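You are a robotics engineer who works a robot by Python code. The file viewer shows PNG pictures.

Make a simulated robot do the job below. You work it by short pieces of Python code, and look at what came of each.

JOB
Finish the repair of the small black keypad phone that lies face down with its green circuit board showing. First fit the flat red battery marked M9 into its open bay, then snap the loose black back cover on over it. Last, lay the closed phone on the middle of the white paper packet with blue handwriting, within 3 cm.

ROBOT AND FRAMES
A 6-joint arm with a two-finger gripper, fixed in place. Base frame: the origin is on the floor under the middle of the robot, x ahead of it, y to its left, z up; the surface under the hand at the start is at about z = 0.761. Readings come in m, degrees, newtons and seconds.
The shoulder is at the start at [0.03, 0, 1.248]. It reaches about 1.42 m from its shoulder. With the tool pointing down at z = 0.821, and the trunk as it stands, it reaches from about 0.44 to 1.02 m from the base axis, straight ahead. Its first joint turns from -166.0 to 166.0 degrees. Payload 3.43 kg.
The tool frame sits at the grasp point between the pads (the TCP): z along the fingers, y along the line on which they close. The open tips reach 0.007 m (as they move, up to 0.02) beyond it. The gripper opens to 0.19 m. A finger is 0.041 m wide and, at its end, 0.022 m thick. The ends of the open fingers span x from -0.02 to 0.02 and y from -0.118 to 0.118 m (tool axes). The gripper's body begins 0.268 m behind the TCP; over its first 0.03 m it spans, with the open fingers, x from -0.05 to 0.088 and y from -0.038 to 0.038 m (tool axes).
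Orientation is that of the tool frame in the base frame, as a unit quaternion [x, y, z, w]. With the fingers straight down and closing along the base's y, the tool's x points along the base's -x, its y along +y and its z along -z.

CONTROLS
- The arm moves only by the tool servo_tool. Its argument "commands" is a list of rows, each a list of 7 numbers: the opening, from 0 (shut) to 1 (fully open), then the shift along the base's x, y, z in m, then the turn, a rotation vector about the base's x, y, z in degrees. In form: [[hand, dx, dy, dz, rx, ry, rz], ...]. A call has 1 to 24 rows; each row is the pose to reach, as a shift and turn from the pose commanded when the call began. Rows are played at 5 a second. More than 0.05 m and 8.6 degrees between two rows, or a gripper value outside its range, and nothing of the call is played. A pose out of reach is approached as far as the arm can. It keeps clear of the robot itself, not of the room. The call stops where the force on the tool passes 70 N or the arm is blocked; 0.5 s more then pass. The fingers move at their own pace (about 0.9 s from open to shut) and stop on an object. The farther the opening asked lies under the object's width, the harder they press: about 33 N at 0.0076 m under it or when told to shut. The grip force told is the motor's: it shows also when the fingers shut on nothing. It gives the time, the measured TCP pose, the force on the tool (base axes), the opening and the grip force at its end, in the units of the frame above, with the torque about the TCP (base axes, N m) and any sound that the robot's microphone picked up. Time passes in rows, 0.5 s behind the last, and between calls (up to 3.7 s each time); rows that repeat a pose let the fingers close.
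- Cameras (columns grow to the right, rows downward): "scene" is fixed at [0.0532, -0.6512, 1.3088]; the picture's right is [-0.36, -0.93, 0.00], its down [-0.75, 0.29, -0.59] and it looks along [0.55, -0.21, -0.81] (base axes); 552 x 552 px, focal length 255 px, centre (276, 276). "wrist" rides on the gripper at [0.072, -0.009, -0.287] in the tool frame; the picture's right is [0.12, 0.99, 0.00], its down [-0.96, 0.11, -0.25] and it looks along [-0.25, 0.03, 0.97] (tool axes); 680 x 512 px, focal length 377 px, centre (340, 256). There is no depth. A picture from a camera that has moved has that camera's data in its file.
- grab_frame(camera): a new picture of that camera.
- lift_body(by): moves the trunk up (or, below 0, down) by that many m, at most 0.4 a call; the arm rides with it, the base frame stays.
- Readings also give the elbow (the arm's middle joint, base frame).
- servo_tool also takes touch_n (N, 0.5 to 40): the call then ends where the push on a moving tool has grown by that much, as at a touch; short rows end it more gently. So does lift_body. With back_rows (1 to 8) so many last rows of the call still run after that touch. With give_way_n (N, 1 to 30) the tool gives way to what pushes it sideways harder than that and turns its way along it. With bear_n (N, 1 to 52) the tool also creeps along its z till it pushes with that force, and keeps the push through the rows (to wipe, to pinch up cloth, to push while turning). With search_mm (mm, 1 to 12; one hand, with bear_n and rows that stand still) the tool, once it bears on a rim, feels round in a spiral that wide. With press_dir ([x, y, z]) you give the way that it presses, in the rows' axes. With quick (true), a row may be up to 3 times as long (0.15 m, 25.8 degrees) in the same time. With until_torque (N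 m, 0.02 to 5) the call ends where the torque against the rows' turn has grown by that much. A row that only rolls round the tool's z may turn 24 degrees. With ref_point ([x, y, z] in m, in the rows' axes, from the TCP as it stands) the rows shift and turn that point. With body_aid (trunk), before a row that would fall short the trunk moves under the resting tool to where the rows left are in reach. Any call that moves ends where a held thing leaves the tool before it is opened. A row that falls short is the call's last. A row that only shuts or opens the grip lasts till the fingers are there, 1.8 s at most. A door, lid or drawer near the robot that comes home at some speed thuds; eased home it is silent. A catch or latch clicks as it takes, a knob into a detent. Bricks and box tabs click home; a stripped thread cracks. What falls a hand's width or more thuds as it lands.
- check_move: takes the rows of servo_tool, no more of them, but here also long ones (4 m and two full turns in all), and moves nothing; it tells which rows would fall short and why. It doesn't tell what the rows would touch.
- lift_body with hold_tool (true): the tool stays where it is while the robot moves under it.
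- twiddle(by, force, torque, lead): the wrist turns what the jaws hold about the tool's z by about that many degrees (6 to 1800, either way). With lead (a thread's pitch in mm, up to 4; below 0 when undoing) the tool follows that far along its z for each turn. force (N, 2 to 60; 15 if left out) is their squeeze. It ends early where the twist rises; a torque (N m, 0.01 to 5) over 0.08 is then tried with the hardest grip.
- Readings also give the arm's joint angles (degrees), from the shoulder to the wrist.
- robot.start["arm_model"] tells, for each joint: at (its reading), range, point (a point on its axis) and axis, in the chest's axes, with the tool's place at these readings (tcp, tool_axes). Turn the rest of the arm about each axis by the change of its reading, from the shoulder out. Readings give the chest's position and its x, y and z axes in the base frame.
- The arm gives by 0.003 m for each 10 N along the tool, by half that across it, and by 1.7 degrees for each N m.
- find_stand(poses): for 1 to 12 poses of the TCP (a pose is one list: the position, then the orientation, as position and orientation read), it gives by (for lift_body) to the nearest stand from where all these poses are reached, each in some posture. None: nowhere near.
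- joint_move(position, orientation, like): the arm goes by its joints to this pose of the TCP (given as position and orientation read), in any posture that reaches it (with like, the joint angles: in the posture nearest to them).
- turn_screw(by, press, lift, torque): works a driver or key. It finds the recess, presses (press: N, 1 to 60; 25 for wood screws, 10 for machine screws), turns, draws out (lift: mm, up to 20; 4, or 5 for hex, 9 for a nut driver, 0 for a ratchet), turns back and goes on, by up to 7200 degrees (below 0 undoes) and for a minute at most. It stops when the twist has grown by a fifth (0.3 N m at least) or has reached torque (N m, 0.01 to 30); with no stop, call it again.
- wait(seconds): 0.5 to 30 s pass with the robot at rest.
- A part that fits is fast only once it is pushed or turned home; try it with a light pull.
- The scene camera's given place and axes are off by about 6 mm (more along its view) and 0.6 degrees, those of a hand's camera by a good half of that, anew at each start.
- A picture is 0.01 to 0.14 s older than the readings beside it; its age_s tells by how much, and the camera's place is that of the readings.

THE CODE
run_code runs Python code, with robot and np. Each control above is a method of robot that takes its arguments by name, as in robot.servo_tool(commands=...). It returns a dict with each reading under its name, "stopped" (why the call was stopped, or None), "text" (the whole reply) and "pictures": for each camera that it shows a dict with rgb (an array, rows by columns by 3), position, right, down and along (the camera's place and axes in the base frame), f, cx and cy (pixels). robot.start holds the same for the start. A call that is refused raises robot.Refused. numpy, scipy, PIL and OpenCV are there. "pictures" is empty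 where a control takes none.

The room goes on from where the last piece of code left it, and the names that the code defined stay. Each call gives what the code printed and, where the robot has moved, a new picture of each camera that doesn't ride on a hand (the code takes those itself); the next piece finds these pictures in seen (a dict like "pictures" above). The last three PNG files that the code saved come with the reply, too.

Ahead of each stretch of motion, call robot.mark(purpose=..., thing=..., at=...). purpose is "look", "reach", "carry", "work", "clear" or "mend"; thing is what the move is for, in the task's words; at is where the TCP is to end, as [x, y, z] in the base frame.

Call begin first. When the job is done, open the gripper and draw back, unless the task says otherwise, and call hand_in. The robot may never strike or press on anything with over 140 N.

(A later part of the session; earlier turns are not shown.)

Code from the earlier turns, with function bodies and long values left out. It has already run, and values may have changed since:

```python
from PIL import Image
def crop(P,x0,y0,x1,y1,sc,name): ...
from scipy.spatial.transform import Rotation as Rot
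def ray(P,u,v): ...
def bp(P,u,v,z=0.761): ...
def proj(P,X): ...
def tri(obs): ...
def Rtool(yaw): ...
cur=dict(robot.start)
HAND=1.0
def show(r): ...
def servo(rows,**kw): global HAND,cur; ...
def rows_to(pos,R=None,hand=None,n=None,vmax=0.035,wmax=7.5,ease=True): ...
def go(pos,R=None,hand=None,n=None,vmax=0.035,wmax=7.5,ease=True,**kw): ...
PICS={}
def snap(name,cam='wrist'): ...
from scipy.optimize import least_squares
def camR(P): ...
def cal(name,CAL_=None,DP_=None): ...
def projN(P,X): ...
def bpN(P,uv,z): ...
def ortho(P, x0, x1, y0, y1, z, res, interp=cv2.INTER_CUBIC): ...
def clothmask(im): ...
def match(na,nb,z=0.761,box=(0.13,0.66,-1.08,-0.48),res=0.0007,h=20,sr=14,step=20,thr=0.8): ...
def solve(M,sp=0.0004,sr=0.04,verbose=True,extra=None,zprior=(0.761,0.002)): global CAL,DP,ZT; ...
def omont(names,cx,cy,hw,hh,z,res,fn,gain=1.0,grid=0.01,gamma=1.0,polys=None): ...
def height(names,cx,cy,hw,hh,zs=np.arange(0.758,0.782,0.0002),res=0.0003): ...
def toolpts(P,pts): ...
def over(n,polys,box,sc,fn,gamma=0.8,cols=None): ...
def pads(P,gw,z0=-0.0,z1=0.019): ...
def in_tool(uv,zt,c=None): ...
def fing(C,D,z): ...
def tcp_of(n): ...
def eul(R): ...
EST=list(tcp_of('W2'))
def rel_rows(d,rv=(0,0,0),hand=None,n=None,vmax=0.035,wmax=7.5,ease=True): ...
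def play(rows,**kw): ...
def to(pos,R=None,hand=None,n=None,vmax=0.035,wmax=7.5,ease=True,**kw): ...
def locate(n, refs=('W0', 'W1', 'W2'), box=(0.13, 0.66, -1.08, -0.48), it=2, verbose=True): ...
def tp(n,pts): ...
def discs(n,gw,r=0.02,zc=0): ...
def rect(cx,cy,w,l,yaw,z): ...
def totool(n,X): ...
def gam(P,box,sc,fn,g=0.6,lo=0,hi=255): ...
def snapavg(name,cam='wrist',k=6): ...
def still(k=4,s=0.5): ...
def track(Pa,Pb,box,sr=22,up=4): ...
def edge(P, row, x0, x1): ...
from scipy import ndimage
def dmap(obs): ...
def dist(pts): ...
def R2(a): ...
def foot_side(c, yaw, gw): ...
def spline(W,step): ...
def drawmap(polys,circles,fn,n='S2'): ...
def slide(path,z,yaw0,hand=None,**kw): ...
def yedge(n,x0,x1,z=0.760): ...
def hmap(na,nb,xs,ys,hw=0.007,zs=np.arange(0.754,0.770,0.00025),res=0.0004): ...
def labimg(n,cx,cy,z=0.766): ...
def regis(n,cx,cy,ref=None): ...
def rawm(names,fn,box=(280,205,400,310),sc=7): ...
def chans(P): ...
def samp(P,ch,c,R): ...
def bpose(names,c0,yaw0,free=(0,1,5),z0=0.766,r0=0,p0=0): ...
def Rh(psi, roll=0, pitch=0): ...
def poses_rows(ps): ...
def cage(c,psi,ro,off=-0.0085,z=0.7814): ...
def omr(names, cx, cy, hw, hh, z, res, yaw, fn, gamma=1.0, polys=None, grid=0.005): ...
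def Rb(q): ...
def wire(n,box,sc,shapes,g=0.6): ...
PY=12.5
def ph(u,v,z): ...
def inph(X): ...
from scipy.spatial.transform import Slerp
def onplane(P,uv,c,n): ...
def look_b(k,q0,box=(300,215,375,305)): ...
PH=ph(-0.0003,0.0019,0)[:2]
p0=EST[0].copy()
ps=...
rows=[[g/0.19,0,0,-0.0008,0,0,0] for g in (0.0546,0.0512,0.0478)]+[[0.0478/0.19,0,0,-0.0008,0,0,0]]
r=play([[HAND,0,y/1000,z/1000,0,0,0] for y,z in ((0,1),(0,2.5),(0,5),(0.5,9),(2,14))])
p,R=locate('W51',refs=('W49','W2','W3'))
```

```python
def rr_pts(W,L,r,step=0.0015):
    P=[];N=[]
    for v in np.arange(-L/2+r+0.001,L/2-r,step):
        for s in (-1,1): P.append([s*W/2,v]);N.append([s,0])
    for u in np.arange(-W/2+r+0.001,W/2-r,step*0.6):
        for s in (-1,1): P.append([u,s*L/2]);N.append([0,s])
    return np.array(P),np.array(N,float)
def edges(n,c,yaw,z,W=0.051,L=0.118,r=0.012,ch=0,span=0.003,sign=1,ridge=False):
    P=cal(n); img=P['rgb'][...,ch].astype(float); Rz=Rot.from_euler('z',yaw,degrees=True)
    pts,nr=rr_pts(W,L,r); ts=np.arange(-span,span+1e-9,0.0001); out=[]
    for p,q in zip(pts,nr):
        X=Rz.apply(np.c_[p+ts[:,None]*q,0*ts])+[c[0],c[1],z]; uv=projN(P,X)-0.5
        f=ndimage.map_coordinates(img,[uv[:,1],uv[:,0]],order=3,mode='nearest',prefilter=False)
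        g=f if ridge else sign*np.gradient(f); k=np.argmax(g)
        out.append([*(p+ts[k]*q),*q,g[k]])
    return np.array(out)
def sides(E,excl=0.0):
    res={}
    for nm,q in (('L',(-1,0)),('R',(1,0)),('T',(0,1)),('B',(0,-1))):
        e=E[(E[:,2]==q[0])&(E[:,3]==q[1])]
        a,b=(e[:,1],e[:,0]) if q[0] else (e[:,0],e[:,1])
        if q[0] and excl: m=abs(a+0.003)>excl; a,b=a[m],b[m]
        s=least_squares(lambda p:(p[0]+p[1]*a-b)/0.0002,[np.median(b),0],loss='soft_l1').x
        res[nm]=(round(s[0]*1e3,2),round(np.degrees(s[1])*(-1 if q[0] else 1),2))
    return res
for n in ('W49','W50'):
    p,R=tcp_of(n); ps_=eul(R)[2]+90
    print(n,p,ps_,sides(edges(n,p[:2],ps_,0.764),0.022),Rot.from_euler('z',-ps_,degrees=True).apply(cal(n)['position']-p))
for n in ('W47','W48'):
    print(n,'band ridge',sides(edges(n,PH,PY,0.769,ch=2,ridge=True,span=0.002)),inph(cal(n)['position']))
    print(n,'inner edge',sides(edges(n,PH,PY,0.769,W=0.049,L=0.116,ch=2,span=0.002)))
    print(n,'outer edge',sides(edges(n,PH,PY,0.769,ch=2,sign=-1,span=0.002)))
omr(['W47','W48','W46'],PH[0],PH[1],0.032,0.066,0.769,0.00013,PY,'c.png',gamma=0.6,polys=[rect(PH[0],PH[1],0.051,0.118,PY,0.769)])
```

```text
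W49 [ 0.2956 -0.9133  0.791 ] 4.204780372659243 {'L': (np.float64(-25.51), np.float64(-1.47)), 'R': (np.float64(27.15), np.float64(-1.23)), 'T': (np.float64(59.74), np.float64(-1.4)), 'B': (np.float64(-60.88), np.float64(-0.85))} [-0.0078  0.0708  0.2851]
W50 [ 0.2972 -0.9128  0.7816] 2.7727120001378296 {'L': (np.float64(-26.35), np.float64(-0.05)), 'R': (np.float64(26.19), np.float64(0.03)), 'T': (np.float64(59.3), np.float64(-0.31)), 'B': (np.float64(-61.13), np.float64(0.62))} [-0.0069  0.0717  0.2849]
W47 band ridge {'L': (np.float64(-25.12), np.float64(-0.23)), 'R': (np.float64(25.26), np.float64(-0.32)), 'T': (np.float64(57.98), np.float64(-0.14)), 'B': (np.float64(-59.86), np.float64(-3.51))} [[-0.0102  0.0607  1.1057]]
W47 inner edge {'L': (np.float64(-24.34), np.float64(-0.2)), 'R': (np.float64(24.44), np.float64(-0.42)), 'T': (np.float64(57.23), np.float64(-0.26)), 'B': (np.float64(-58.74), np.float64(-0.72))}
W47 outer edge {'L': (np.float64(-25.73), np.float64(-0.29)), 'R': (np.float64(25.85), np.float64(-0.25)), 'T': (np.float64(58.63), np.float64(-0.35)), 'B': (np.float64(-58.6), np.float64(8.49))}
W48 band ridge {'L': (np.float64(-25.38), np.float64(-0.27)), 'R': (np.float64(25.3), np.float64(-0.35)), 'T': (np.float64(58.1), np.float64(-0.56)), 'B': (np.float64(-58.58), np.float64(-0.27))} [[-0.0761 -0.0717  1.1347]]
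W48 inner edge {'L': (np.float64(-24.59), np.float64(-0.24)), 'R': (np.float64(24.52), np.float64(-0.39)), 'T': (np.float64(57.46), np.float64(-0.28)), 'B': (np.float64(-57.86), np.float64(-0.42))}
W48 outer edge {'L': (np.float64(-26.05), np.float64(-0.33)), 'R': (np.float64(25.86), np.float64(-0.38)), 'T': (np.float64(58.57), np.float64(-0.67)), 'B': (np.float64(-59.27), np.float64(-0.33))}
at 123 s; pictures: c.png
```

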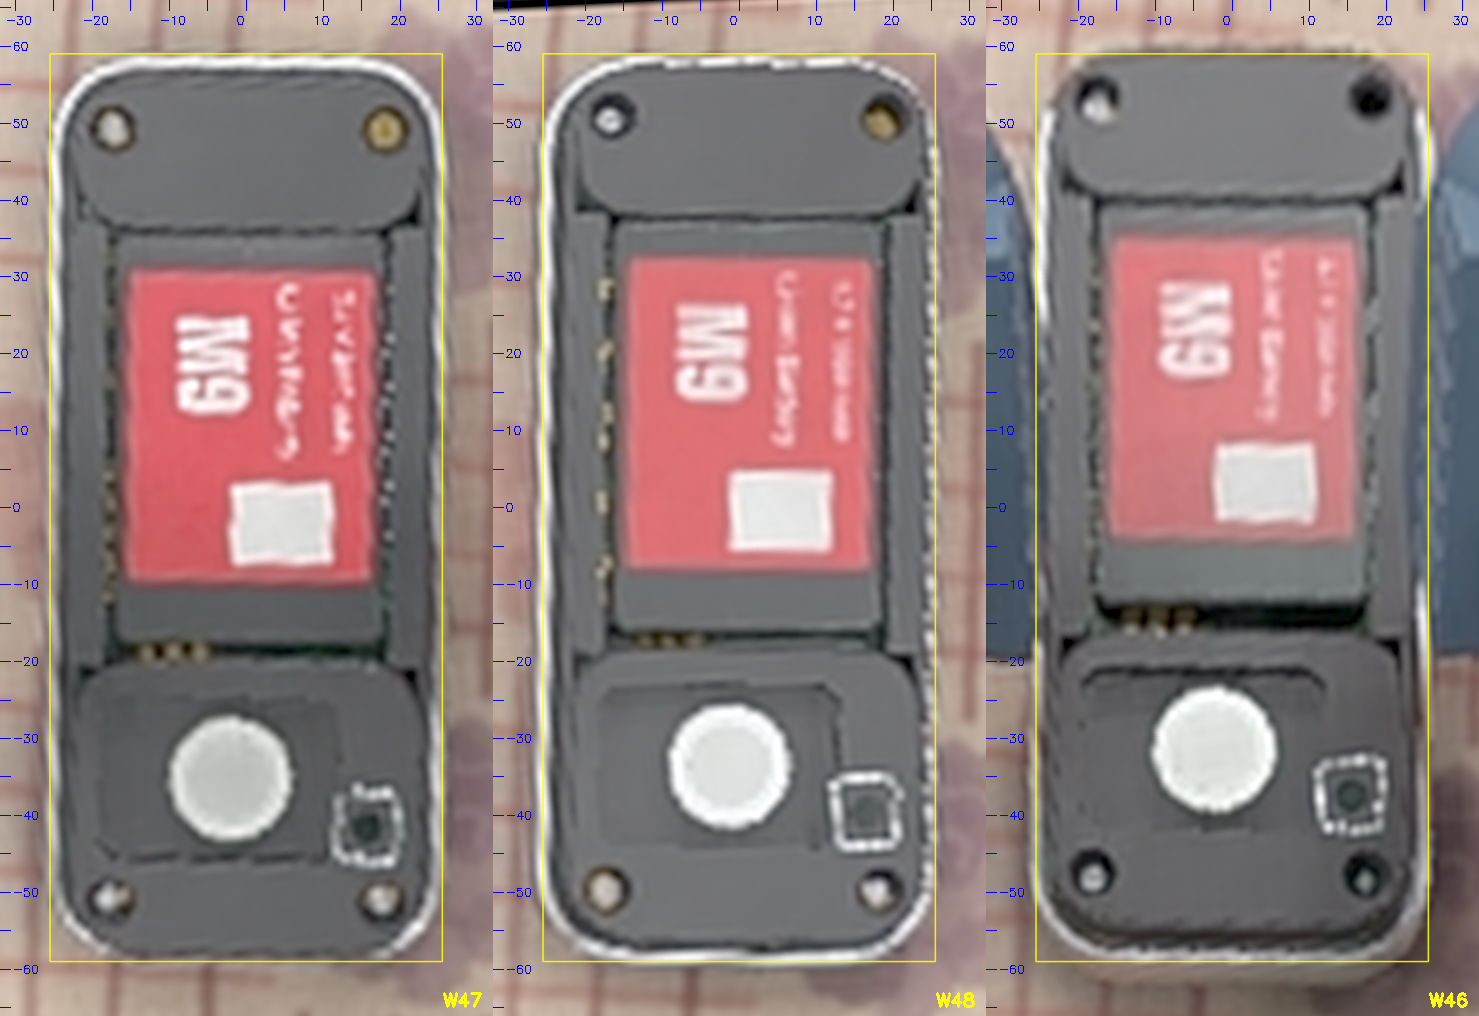

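```python
for n,c,y in (('W2',(0.2966,-0.9132),3.5),('W3',(0.2966,-0.9132),3.3),('W48',(0.2963,-0.9135),2.8),('W49',(0.2963,-0.9135),2.8),('W50',(0.2972,-0.9133),2.8),('S48',(0.2963,-0.9135),2.8)):
    E=edges(n,np.array(c)+[0,-0.0015],y,0.761,W=0.0525,L=0.122,span=0.004)
    cam=Rot.from_euler('z',-y,degrees=True).apply(cal(n)['position']-[*c,0.761])
    T=E[(E[:,3]==1)];B=E[(E[:,3]==-1)]
    if n=='W48': T=T[T[:,0]>0.002];B=B[B[:,0]>-0.005]
    if n in('W2','W3'): T=T[(T[:,0]<-0.003)&(T[:,0]>(-0.008 if n=='W3' else -1))]
    t,b=np.median(T[:,1])*1e3-1.5,np.median(B[:,1])*1e3-1.5
    s=sides(E,0.022 if n in('W49','W50') else 0)
    print(n,'T %.2f B %.2f L %.2f'%(t,b,t-b),'slope far %.2f near %.2f u %.2f'%((cam[1]+0.059)/cam[2],(cam[1]-0.059)/cam[2],cam[0]/cam[2]),s['L'],s['R'])
```

```text
W2 T 60.05 B -61.90 L 121.95 slope far 0.61 near 0.28 u 0.02 (np.float64(-26.25), np.float64(-0.15)) (np.float64(26.46), np.float64(0.0))
W3 T 59.90 B -62.20 L 122.10 slope far 0.73 near 0.34 u 0.04 (np.float64(-26.32), np.float64(0.02)) (np.float64(26.42), np.float64(0.2))
W48 T 59.55 B -64.20 L 123.75 slope far 0.87 near 0.55 u 0.11 (np.float64(-28.12), np.float64(-2.38)) (np.float64(26.05), np.float64(-0.03))
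W49 T 59.90 B -61.90 L 121.80 slope far 0.41 near 0.04 u -0.03 (np.float64(-26.28), np.float64(-0.08)) (np.float64(26.87), np.float64(0.16))
W50 T 59.70 B -61.90 L 121.60 slope far 0.43 near 0.04 u -0.02 (np.float64(-26.44), np.float64(-0.11)) (np.float64(26.65), np.float64(0.03))
S48 T 59.80 B -62.10 L 121.90 slope far 0.60 near 0.39 u -0.40 (np.float64(-24.94), np.float64(0.51)) (np.float64(28.69), np.float64(0.21))
at 123 s; pictures: none, as the robot has not moved
```

```python
PH=ph(0,-0.00025,0)[:2]; PY=12.2
tgt=ph(0,0.0005,0.799)
robot.mark(purpose='carry',thing='black back cover',at=[float(tgt[0]),float(tgt[1]),0.789])
p0=EST[0].copy(); sl=Slerp([0,1],Rot.concatenate([EST[1],Rh(PY)])); ps=[];N=17
for i in range(1,N+1):
    t=i/N; s=0.1*t+0.9*(3*t*t-2*t**3)
    ps.append((HAND,p0+(tgt-p0)*s+np.array([0,0,0.030*np.sin(np.pi*t)**0.9 if t<1 else 0]),sl(s)))
r=play(poses_rows(ps))
def look_c(k):
    w,s='W%d'%k,'S%d'%k
    snapavg(w,'wrist',10); snapavg(s,'scene',8)
    p,R=locate(w,refs=('W47','W48','W42','W1'))
    psi=eul(R)[2]+90
    print('tcp in phone',(inph(p)*1e3).round(2),'dpsi %.2f'%(psi-PY))
    S=sides(edges(w,PH,PY,p[2]-0.0176,W=0.0525,L=0.120),0.022); print(S)
    print('cover centre u %.2f v %.2f'%((S['L'][0]+S['R'][0])/2,(S['T'][0]+S['B'][0])/2+0.4))
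    omr(['W47',w],PH[0],PH[1],0.04,0.068,p[2]-0.0176,0.00014,PY,'a.png',gamma=0.5,polys=[rect(PH[0],PH[1],0.051,0.1175,PY,0.769)])
    gam(PICS[s],(150,285,230,350),13,'c.png',g=0.6)
    return p,R
p,R=look_c(52)
```

```text
{'time': 126.4, 'position': [0.382, -0.56, 0.799], 'force': [-0.5, 0.3, -0.2], 'ft_torque': [0.06, 0.0, 0.03], 'grip_width': 0.0509, 'grip_force': 6.7, 'stopped': None} rot [  0.09   0.07 -77.91]
    ['joint angles: [58.0, 48.1, 0.0, 109.3, 0.4, 22.6, 19.5]', "joints allow a turn about the tool's z of: [150.0, -190.0]"]
    EST [ 0.383  -0.5594  0.799 ] [  0.    0.  -77.8]
W52 n 348 tcp [ 0.3818 -0.5579  0.7983] [ -0.0062   0.0711 -77.7615] res 0.026560673433361482
tcp in phone [[ -0.86   2.23 798.3 ]] dpsi 0.04
{'L': (np.float64(-27.14), np.float64(-0.07)), 'R': (np.float64(25.5), np.float64(0.03)), 'T': (np.float64(61.58), np.float64(-0.05)), 'B': (np.float64(-58.75), np.float64(0.15))}
cover centre u -0.82 v 1.81
at 126 s; pictures: scene, a.png, c.png
```

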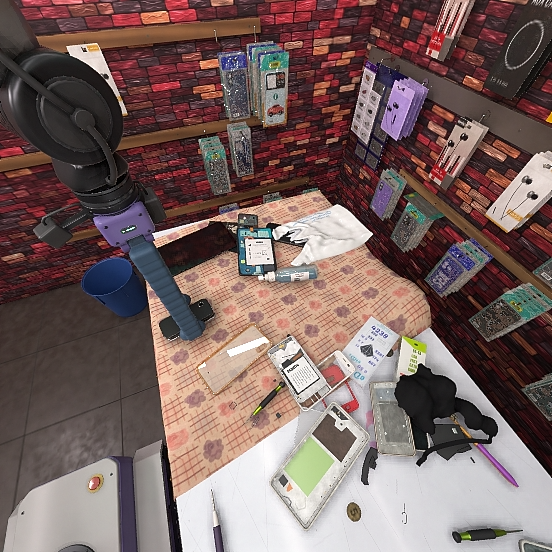

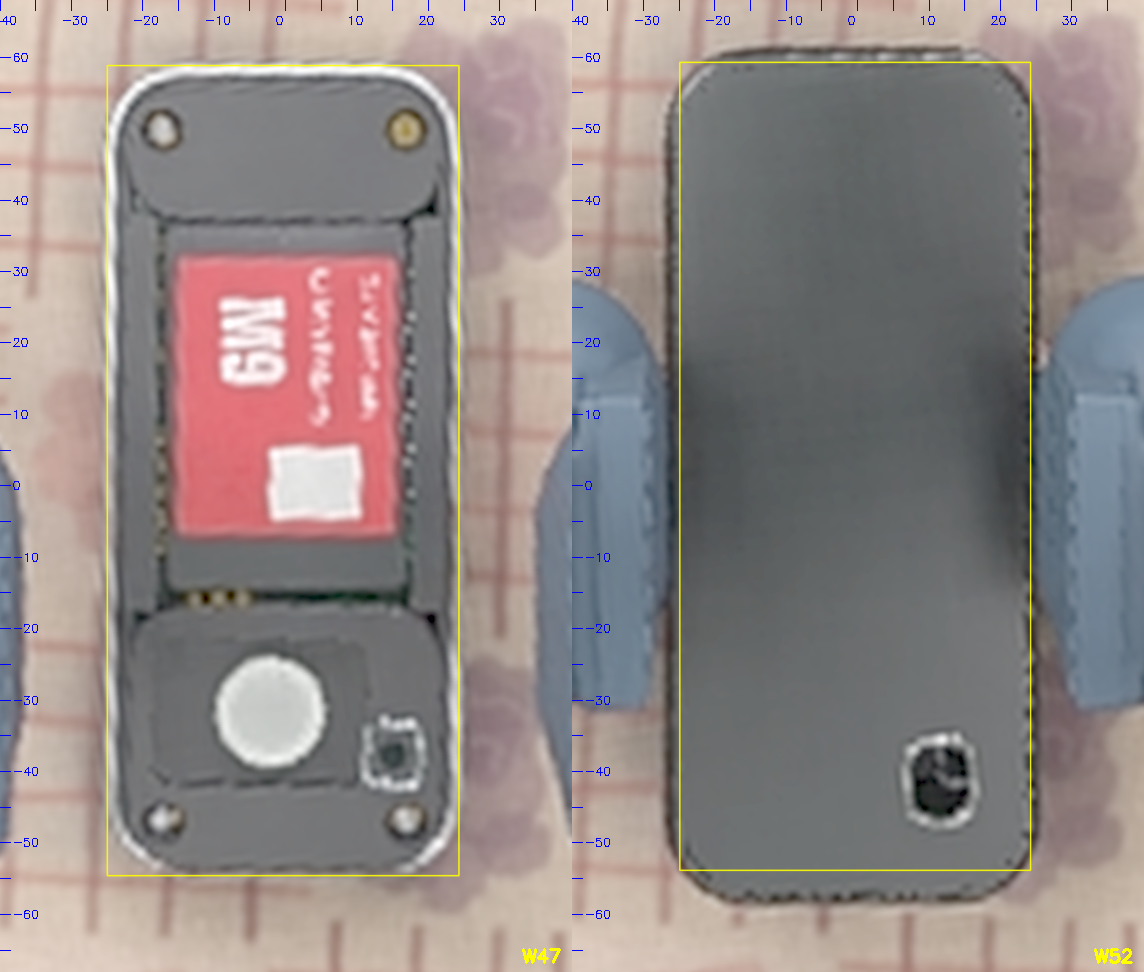

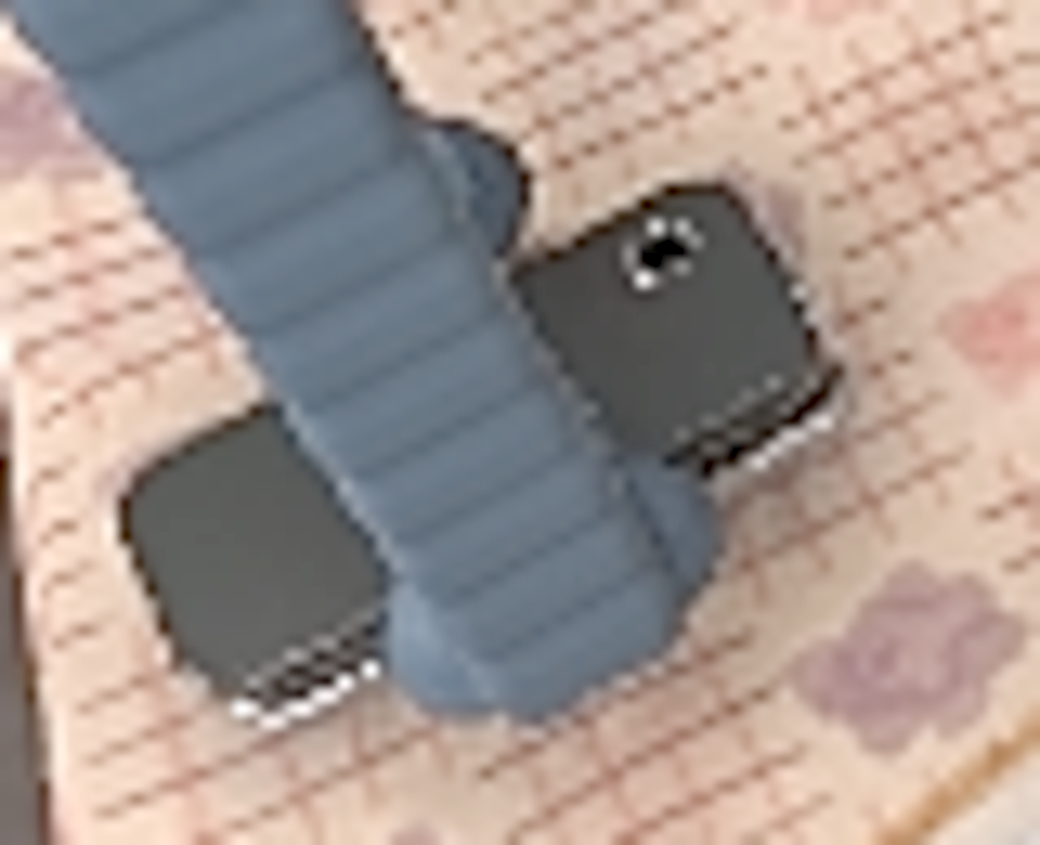

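```python
RP=Rot.from_euler('z',PY,degrees=True)
d=RP.apply([0.0008,-0.0019,-0.003])
r=play([[HAND,*(d*s),0,0,0] for s in (0.5,1.0)])
p,R=look_c(53)
```

```text
{'time': 127.0, 'position': [0.3846, -0.5621, 0.7951], 'force': [-0.5, -1.1, -0.2], 'ft_torque': [0.0, 0.0, 0.03], 'grip_width': 0.0509, 'grip_force': 7.7, 'stopped': None} rot [  0.11   0.23 -77.82]
    ['joint angles: [58.0, 48.6, 0.0, 108.8, 0.6, 22.8, 19.3]', "joints allow a turn about the tool's z of: [150.0, -190.0]"]
    EST [ 0.3842 -0.5611  0.796 ] [  0.    0.  -77.8]
W53 n 336 tcp [ 0.384  -0.5595  0.7953] [  0.0802   0.2068 -77.7724] res 0.030920223228963904
tcp in phone [[  0.87   0.22 795.34]] dpsi 0.03
{'L': (np.float64(-25.32), np.float64(0.02)), 'R': (np.float64(27.27), np.float64(0.06)), 'T': (np.float64(59.59), np.float64(0.05)), 'B': (np.float64(-60.67), np.float64(0.41))}
cover centre u 0.97 v -0.14
at 127 s; pictures: scene, a.png, c.png
```

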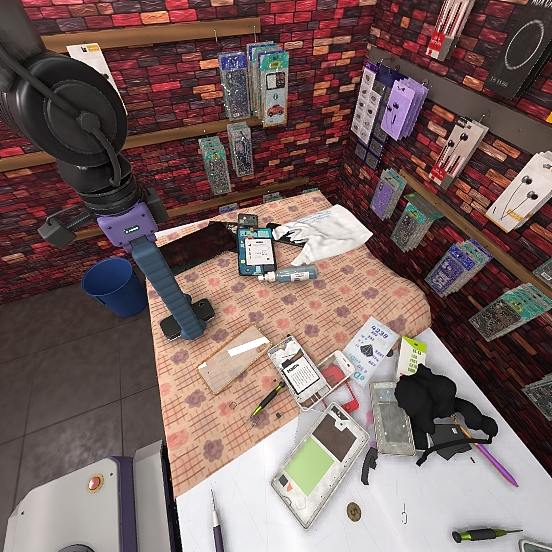

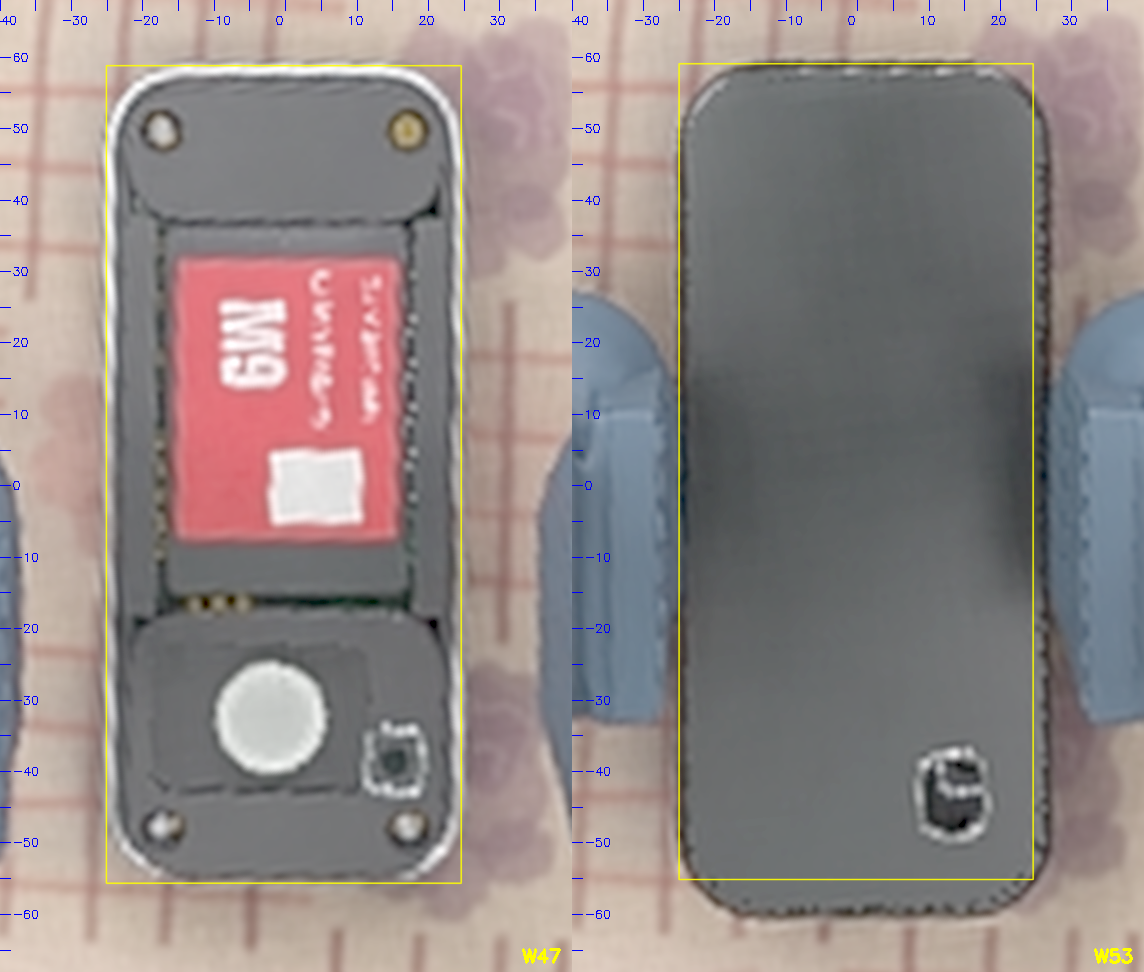

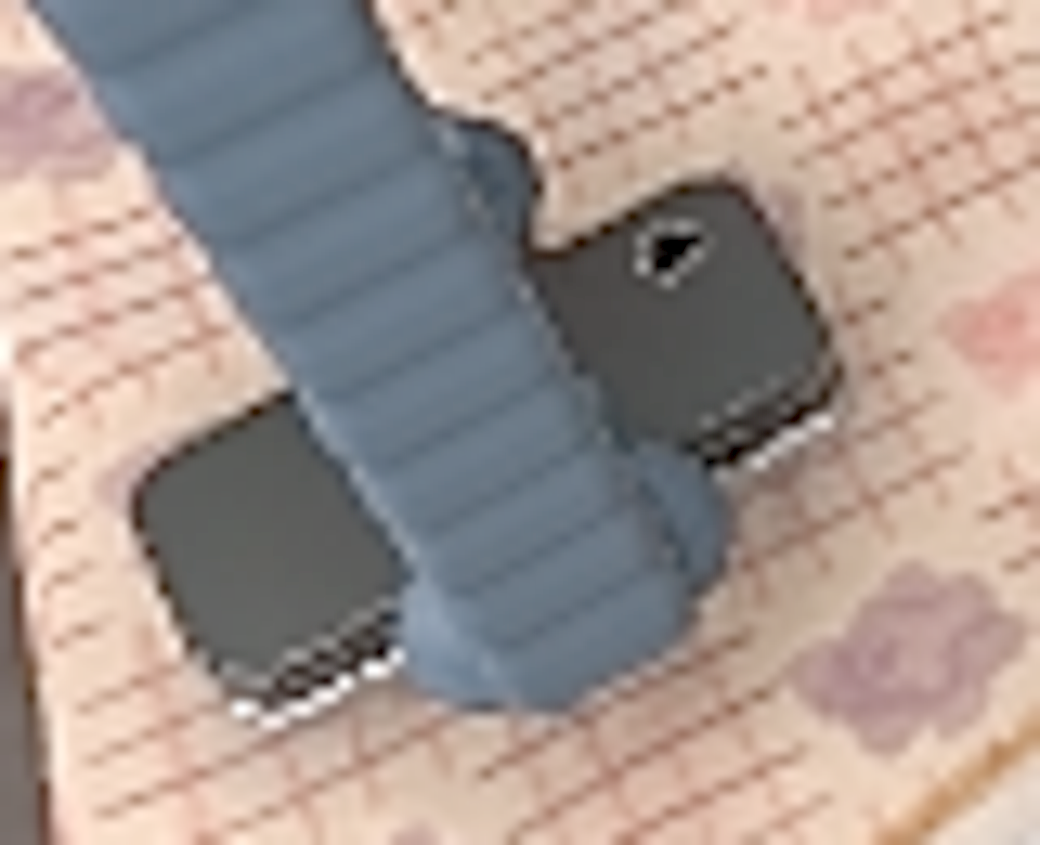

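```python
rows=[[HAND,*RP.apply([-0.0006,0.0001,-z/1000]),0,0,0] for z in (0.7,2,3,4,5,6,7,8,9)]
r=play(rows,touch_n=2.5); print(r['text'])
p,R=look_c(54)
```

```text
{'time': 129.1, 'position': [0.383, -0.56, 0.7899], 'force': [-0.2, 1.0, 3.5], 'ft_torque': [-0.01, -0.05, 0.0], 'grip_width': 0.0509, 'grip_force': 7.8, 'stopped': "stopped in row 8: the force on the tool changed by as much as was asked; the commanded pose now lies on the row's line, as far along as the tool got"} rot [  0.18   0.14 -77.82]
    ['joint angles: [58.0, 49.0, 0.0, 109.0, 0.8, 22.1, 19.1]', "joints allow a turn about the tool's z of: [150.0, -190.0]", "stopped in row 8: the force on the tool changed by as much as was asked; the commanded pose now lies on the row's line, as far along as the tool got"]
    EST [ 0.383  -0.56    0.7899] [  0.1784   0.144  -77.8206]
time: 129.1
position: [0.383, -0.56, 0.7899]
orientation: [0.628, 0.778, 0.002, 0.0]
force: [-0.2, 1.0, 3.5]
ft_torque: [-0.01, -0.05, 0.0]
grip_width: 0.0509
grip_force: 7.8
joint angles: [58.0, 49.0, 0.0, 109.0, 0.8, 22.1, 19.1]
elbow: [0.2739, -0.3898, 1.5866]
joints allow a turn about the tool's z of: [150.0, -190.0]
trunk travel left (down, up): [-0.225, 0.215]
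chest position: [0.0003, 0.0001, 1.2462]
chest axes: [[1.0, 0.0, -0.0005], [0.0, 1.0, 0.0], [0.0005, 0.0, 1.0]]
stopped in row 8: the force on the tool changed by as much as was asked; the commanded pose now lies on the row's line, as far along as the tool got
W54 n 331 tcp [ 0.3835 -0.5589  0.7897] [  0.1611   0.1233 -77.7844] res 0.02956797511311634
tcp in phone [[  0.53   0.9  789.71]] dpsi 0.02
{'L': (np.float64(-25.67), np.float64(-0.07)), 'R': (np.float64(26.96), np.float64(0.36)), 'T': (np.float64(60.14), np.float64(0.1)), 'B': (np.float64(-60.82), np.float64(-0.08))}
cover centre u 0.64 v 0.06
at 129 s; pictures: scene, a.png, c.png
```

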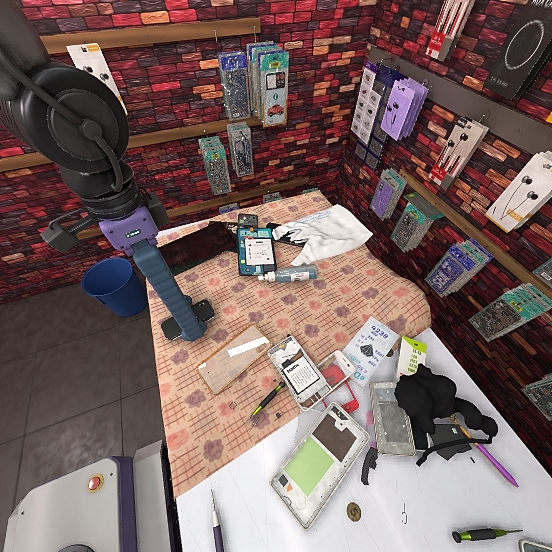

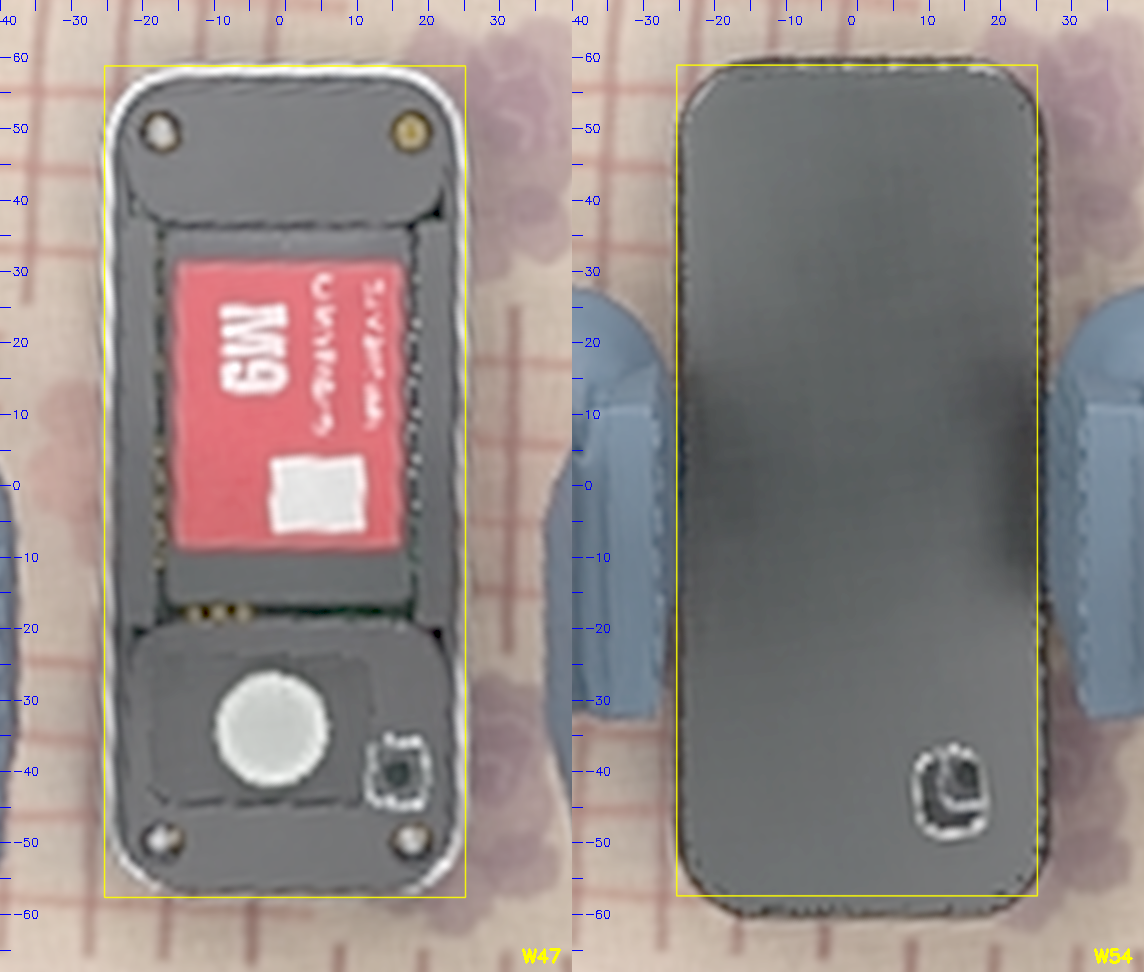

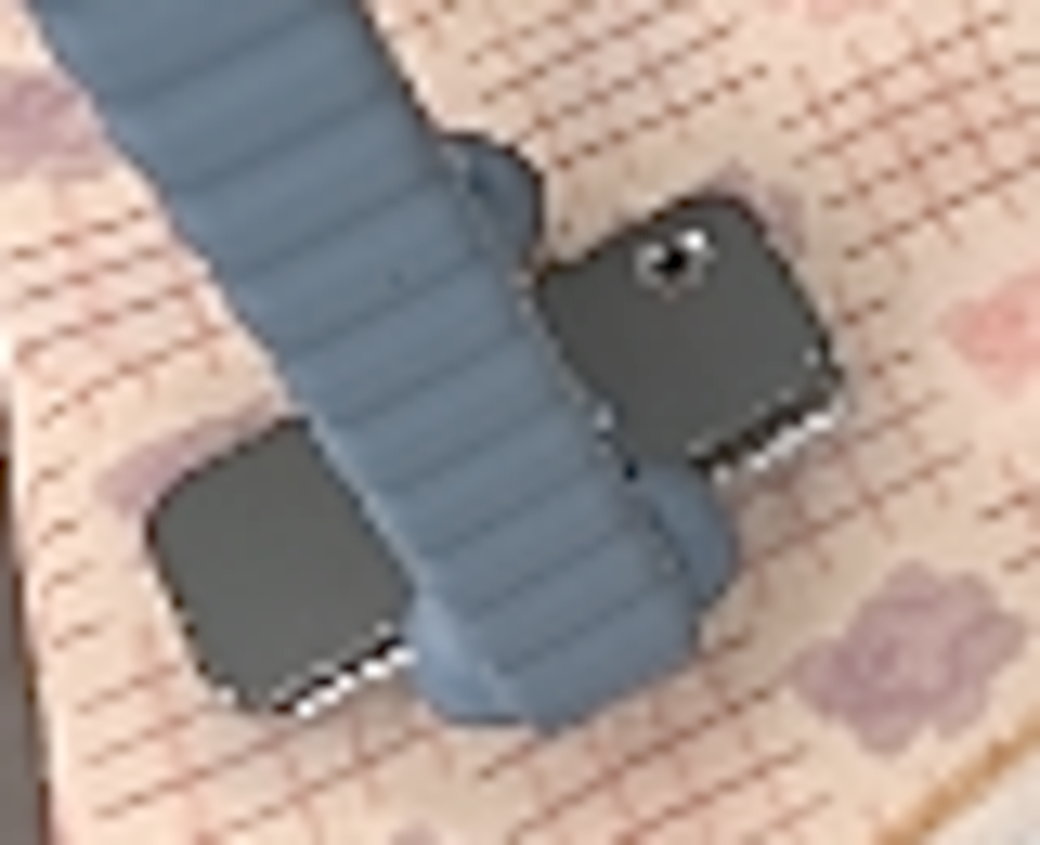

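```python
snapavg('S54','scene',24)
omr(['S48','S53','S54'],PH[0],PH[1],0.04,0.068,0.769,0.00014,PY,'a.png',gamma=0.55,polys=[rect(PH[0],PH[1],0.051,0.1175,PY,0.769)])
Image.fromarray(np.hstack([wire(n,(295,165,385,330),6,[],g=0.5) for n in ('W50','W53','W54')])).save('b.png')
for n in ('W50','W51','W52','W53','W54'):
    p,R=tcp_of(n); ps_=eul(R)[2]+90
    E=edges(n,p[:2],ps_,p[2]-0.0176,W=0.0525,L=0.120)
    def w(v0,v1):
        m=(E[:,1]>v0)&(E[:,1]<v1); return (np.mean(E[m&(E[:,2]==1),0])-np.mean(E[m&(E[:,2]==-1),0]))*1e3
    print(n,'T %.2f B %.2f'%(np.median(E[E[:,3]==1,1])*1e3,np.median(E[E[:,3]==-1,1])*1e3),'w+ %.2f w- %.2f'%(w(0.025,0.047),w(-0.047,-0.025)))
```

```text
W50 T 59.30 B -61.10 w+ 52.49 w- 52.65
W51 T 59.30 B -61.10 w+ 52.51 w- 52.72
W52 T 59.30 B -61.00 w+ 52.59 w- 52.69
W53 T 59.40 B -60.90 w+ 52.59 w- 52.59
W54 T 59.20 B -61.80 w+ 52.39 w- 52.94
at 129 s; pictures: a.png, b.png
```

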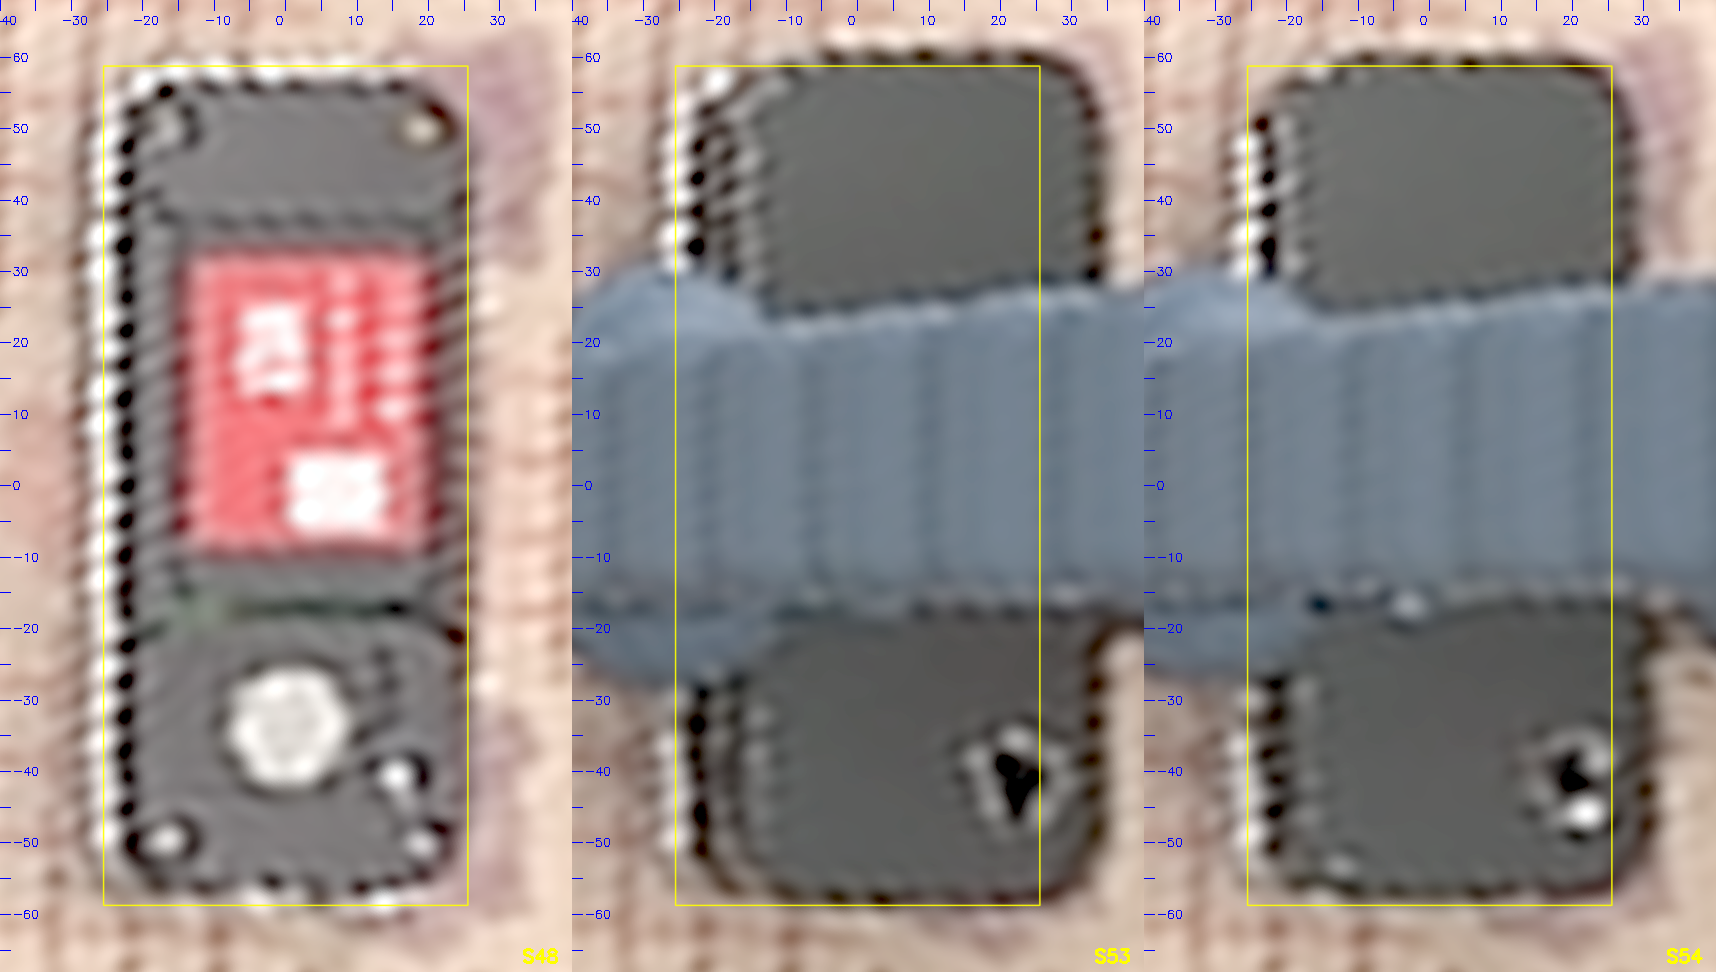

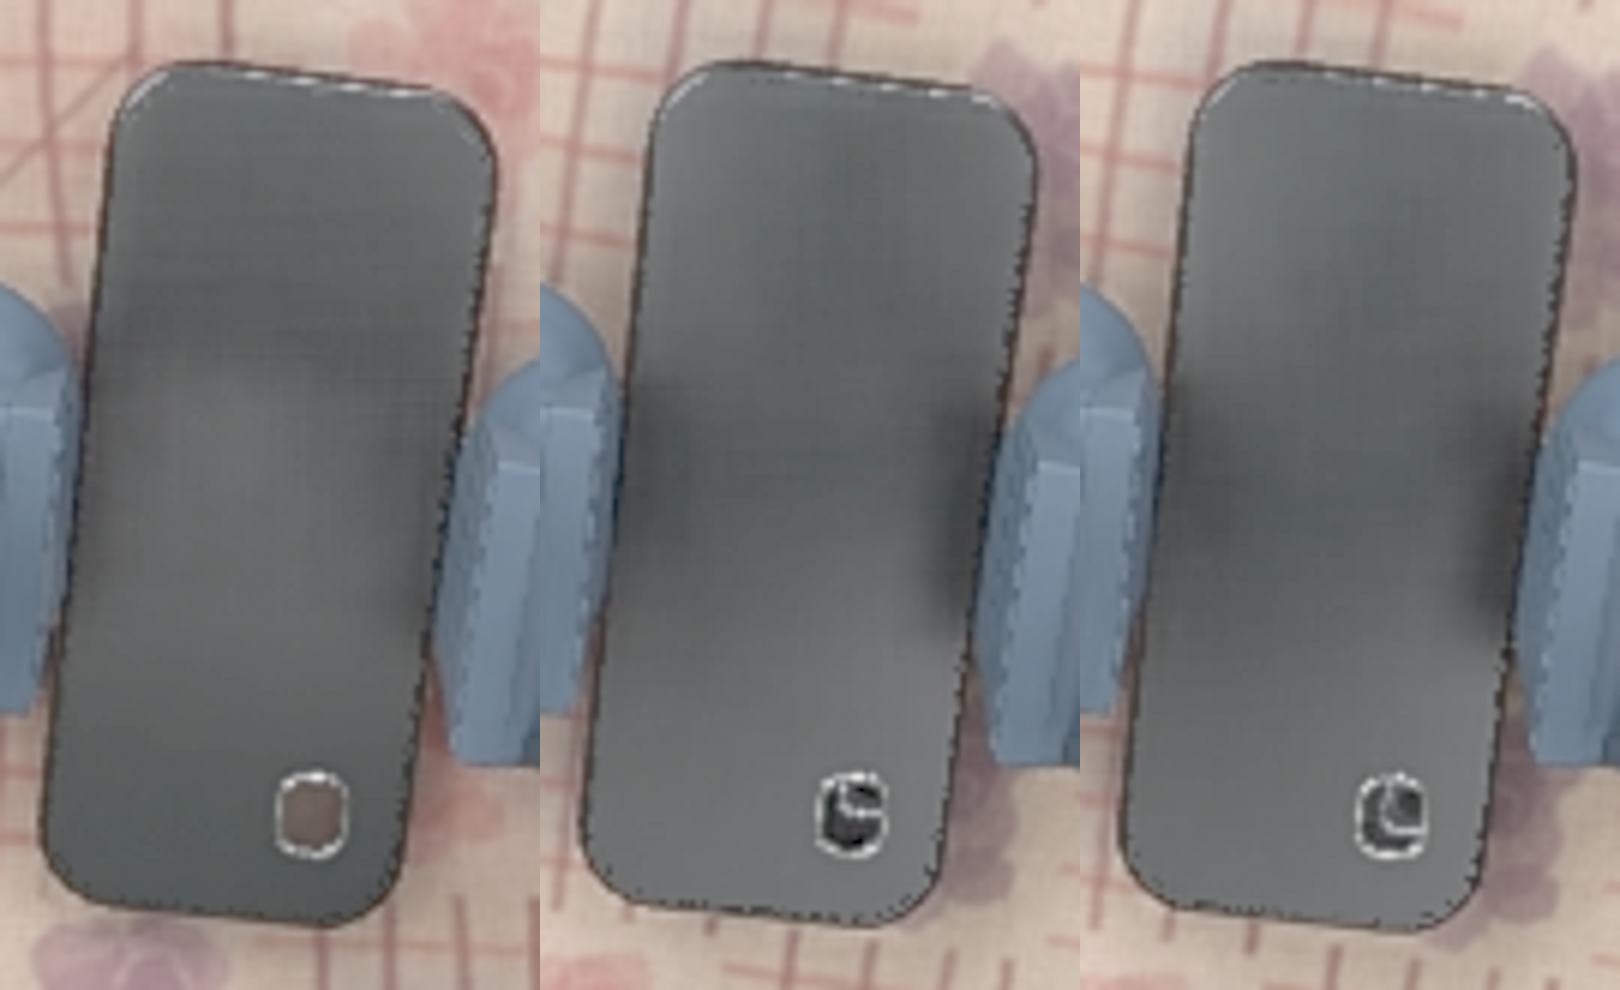

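```python
rows=[[HAND,*RP.apply([u/1000,v/1000,z/1000]),0,0,0] for u,v,z in ((-0.3,-0.6,0.3),(-0.7,-1.2,0.3),(-0.7,-1.4,-0.3),(-0.7,-1.4,-1.0),(-0.7,-1.4,-1.7),(-0.7,-1.4,-2.4))]
r=play(rows,touch_n=3); print(r['text'])
def look_c2(k):
    p,R=look_c(k); n='W%d'%k; ps_=eul(R)[2]+90
    E=edges(n,p[:2],ps_,p[2]-0.0176,W=0.0525,L=0.120)
    def w(v0,v1):
        m=(E[:,1]>v0)&(E[:,1]<v1); return (np.mean(E[m&(E[:,2]==1),0])-np.mean(E[m&(E[:,2]==-1),0]))*1e3
    print(n,'T %.2f B %.2f'%(np.median(E[E[:,3]==1,1])*1e3,np.median(E[E[:,3]==-1,1])*1e3),'w+ %.2f w- %.2f'%(w(0.025,0.047),w(-0.047,-0.025)))
    omr(['S48','S54','S%d'%k],PH[0],PH[1],0.04,0.068,0.769,0.00014,PY,'b.png',gamma=0.55,polys=[rect(PH[0],PH[1],0.051,0.1175,PY,0.769)])
    return p,R
p,R=look_c2(55)
```

```text
{'time': 130.5, 'position': [0.384, -0.5613, 0.7865], 'force': [-0.1, -0.1, 1.4], 'ft_torque': [0.04, 0.01, -0.01], 'grip_width': 0.0509, 'grip_force': 7.7, 'stopped': None} rot [  0.18   0.14 -77.82]
    ['joint angles: [58.1, 49.3, 0.0, 108.7, 0.7, 22.1, 19.0]', "joints allow a turn about the tool's z of: [150.0, -190.0]"]
    EST [ 0.3826 -0.5615  0.7875] [  0.1784   0.144  -77.8206]
time: 130.5
position: [0.384, -0.5613, 0.7865]
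orientation: [0.628, 0.778, 0.002, 0.0]
force: [-0.1, -0.1, 1.4]
ft_torque: [0.04, 0.01, -0.01]
grip_width: 0.0509
grip_force: 7.7
joint angles: [58.1, 49.3, 0.0, 108.7, 0.7, 22.1, 19.0]
elbow: [0.275, -0.3933, 1.5836]
joints allow a turn about the tool's z of: [150.0, -190.0]
trunk travel left (down, up): [-0.225, 0.215]
chest position: [0.0004, 0.0001, 1.2462]
chest axes: [[1.0, 0.0, -0.0006], [0.0, 1.0, 0.0], [0.0006, 0.0, 1.0]]
W55 n 338 tcp [ 0.3831 -0.5607  0.7871] [  0.1081   0.2041 -77.7623] res 0.029606659838956346
tcp in phone [[ -0.23  -0.84 787.15]] dpsi 0.04
{'L': (np.float64(-26.5), np.float64(0.03)), 'R': (np.float64(26.15), np.float64(0.03)), 'T': (np.float64(58.53), np.float64(0.22)), 'B': (np.float64(-61.66), np.float64(-0.03))}
cover centre u -0.18 v -1.16
W55 T 59.40 B -60.80 w+ 52.71 w- 52.94
at 130 s; pictures: scene, a.png, c.png, b.png
```

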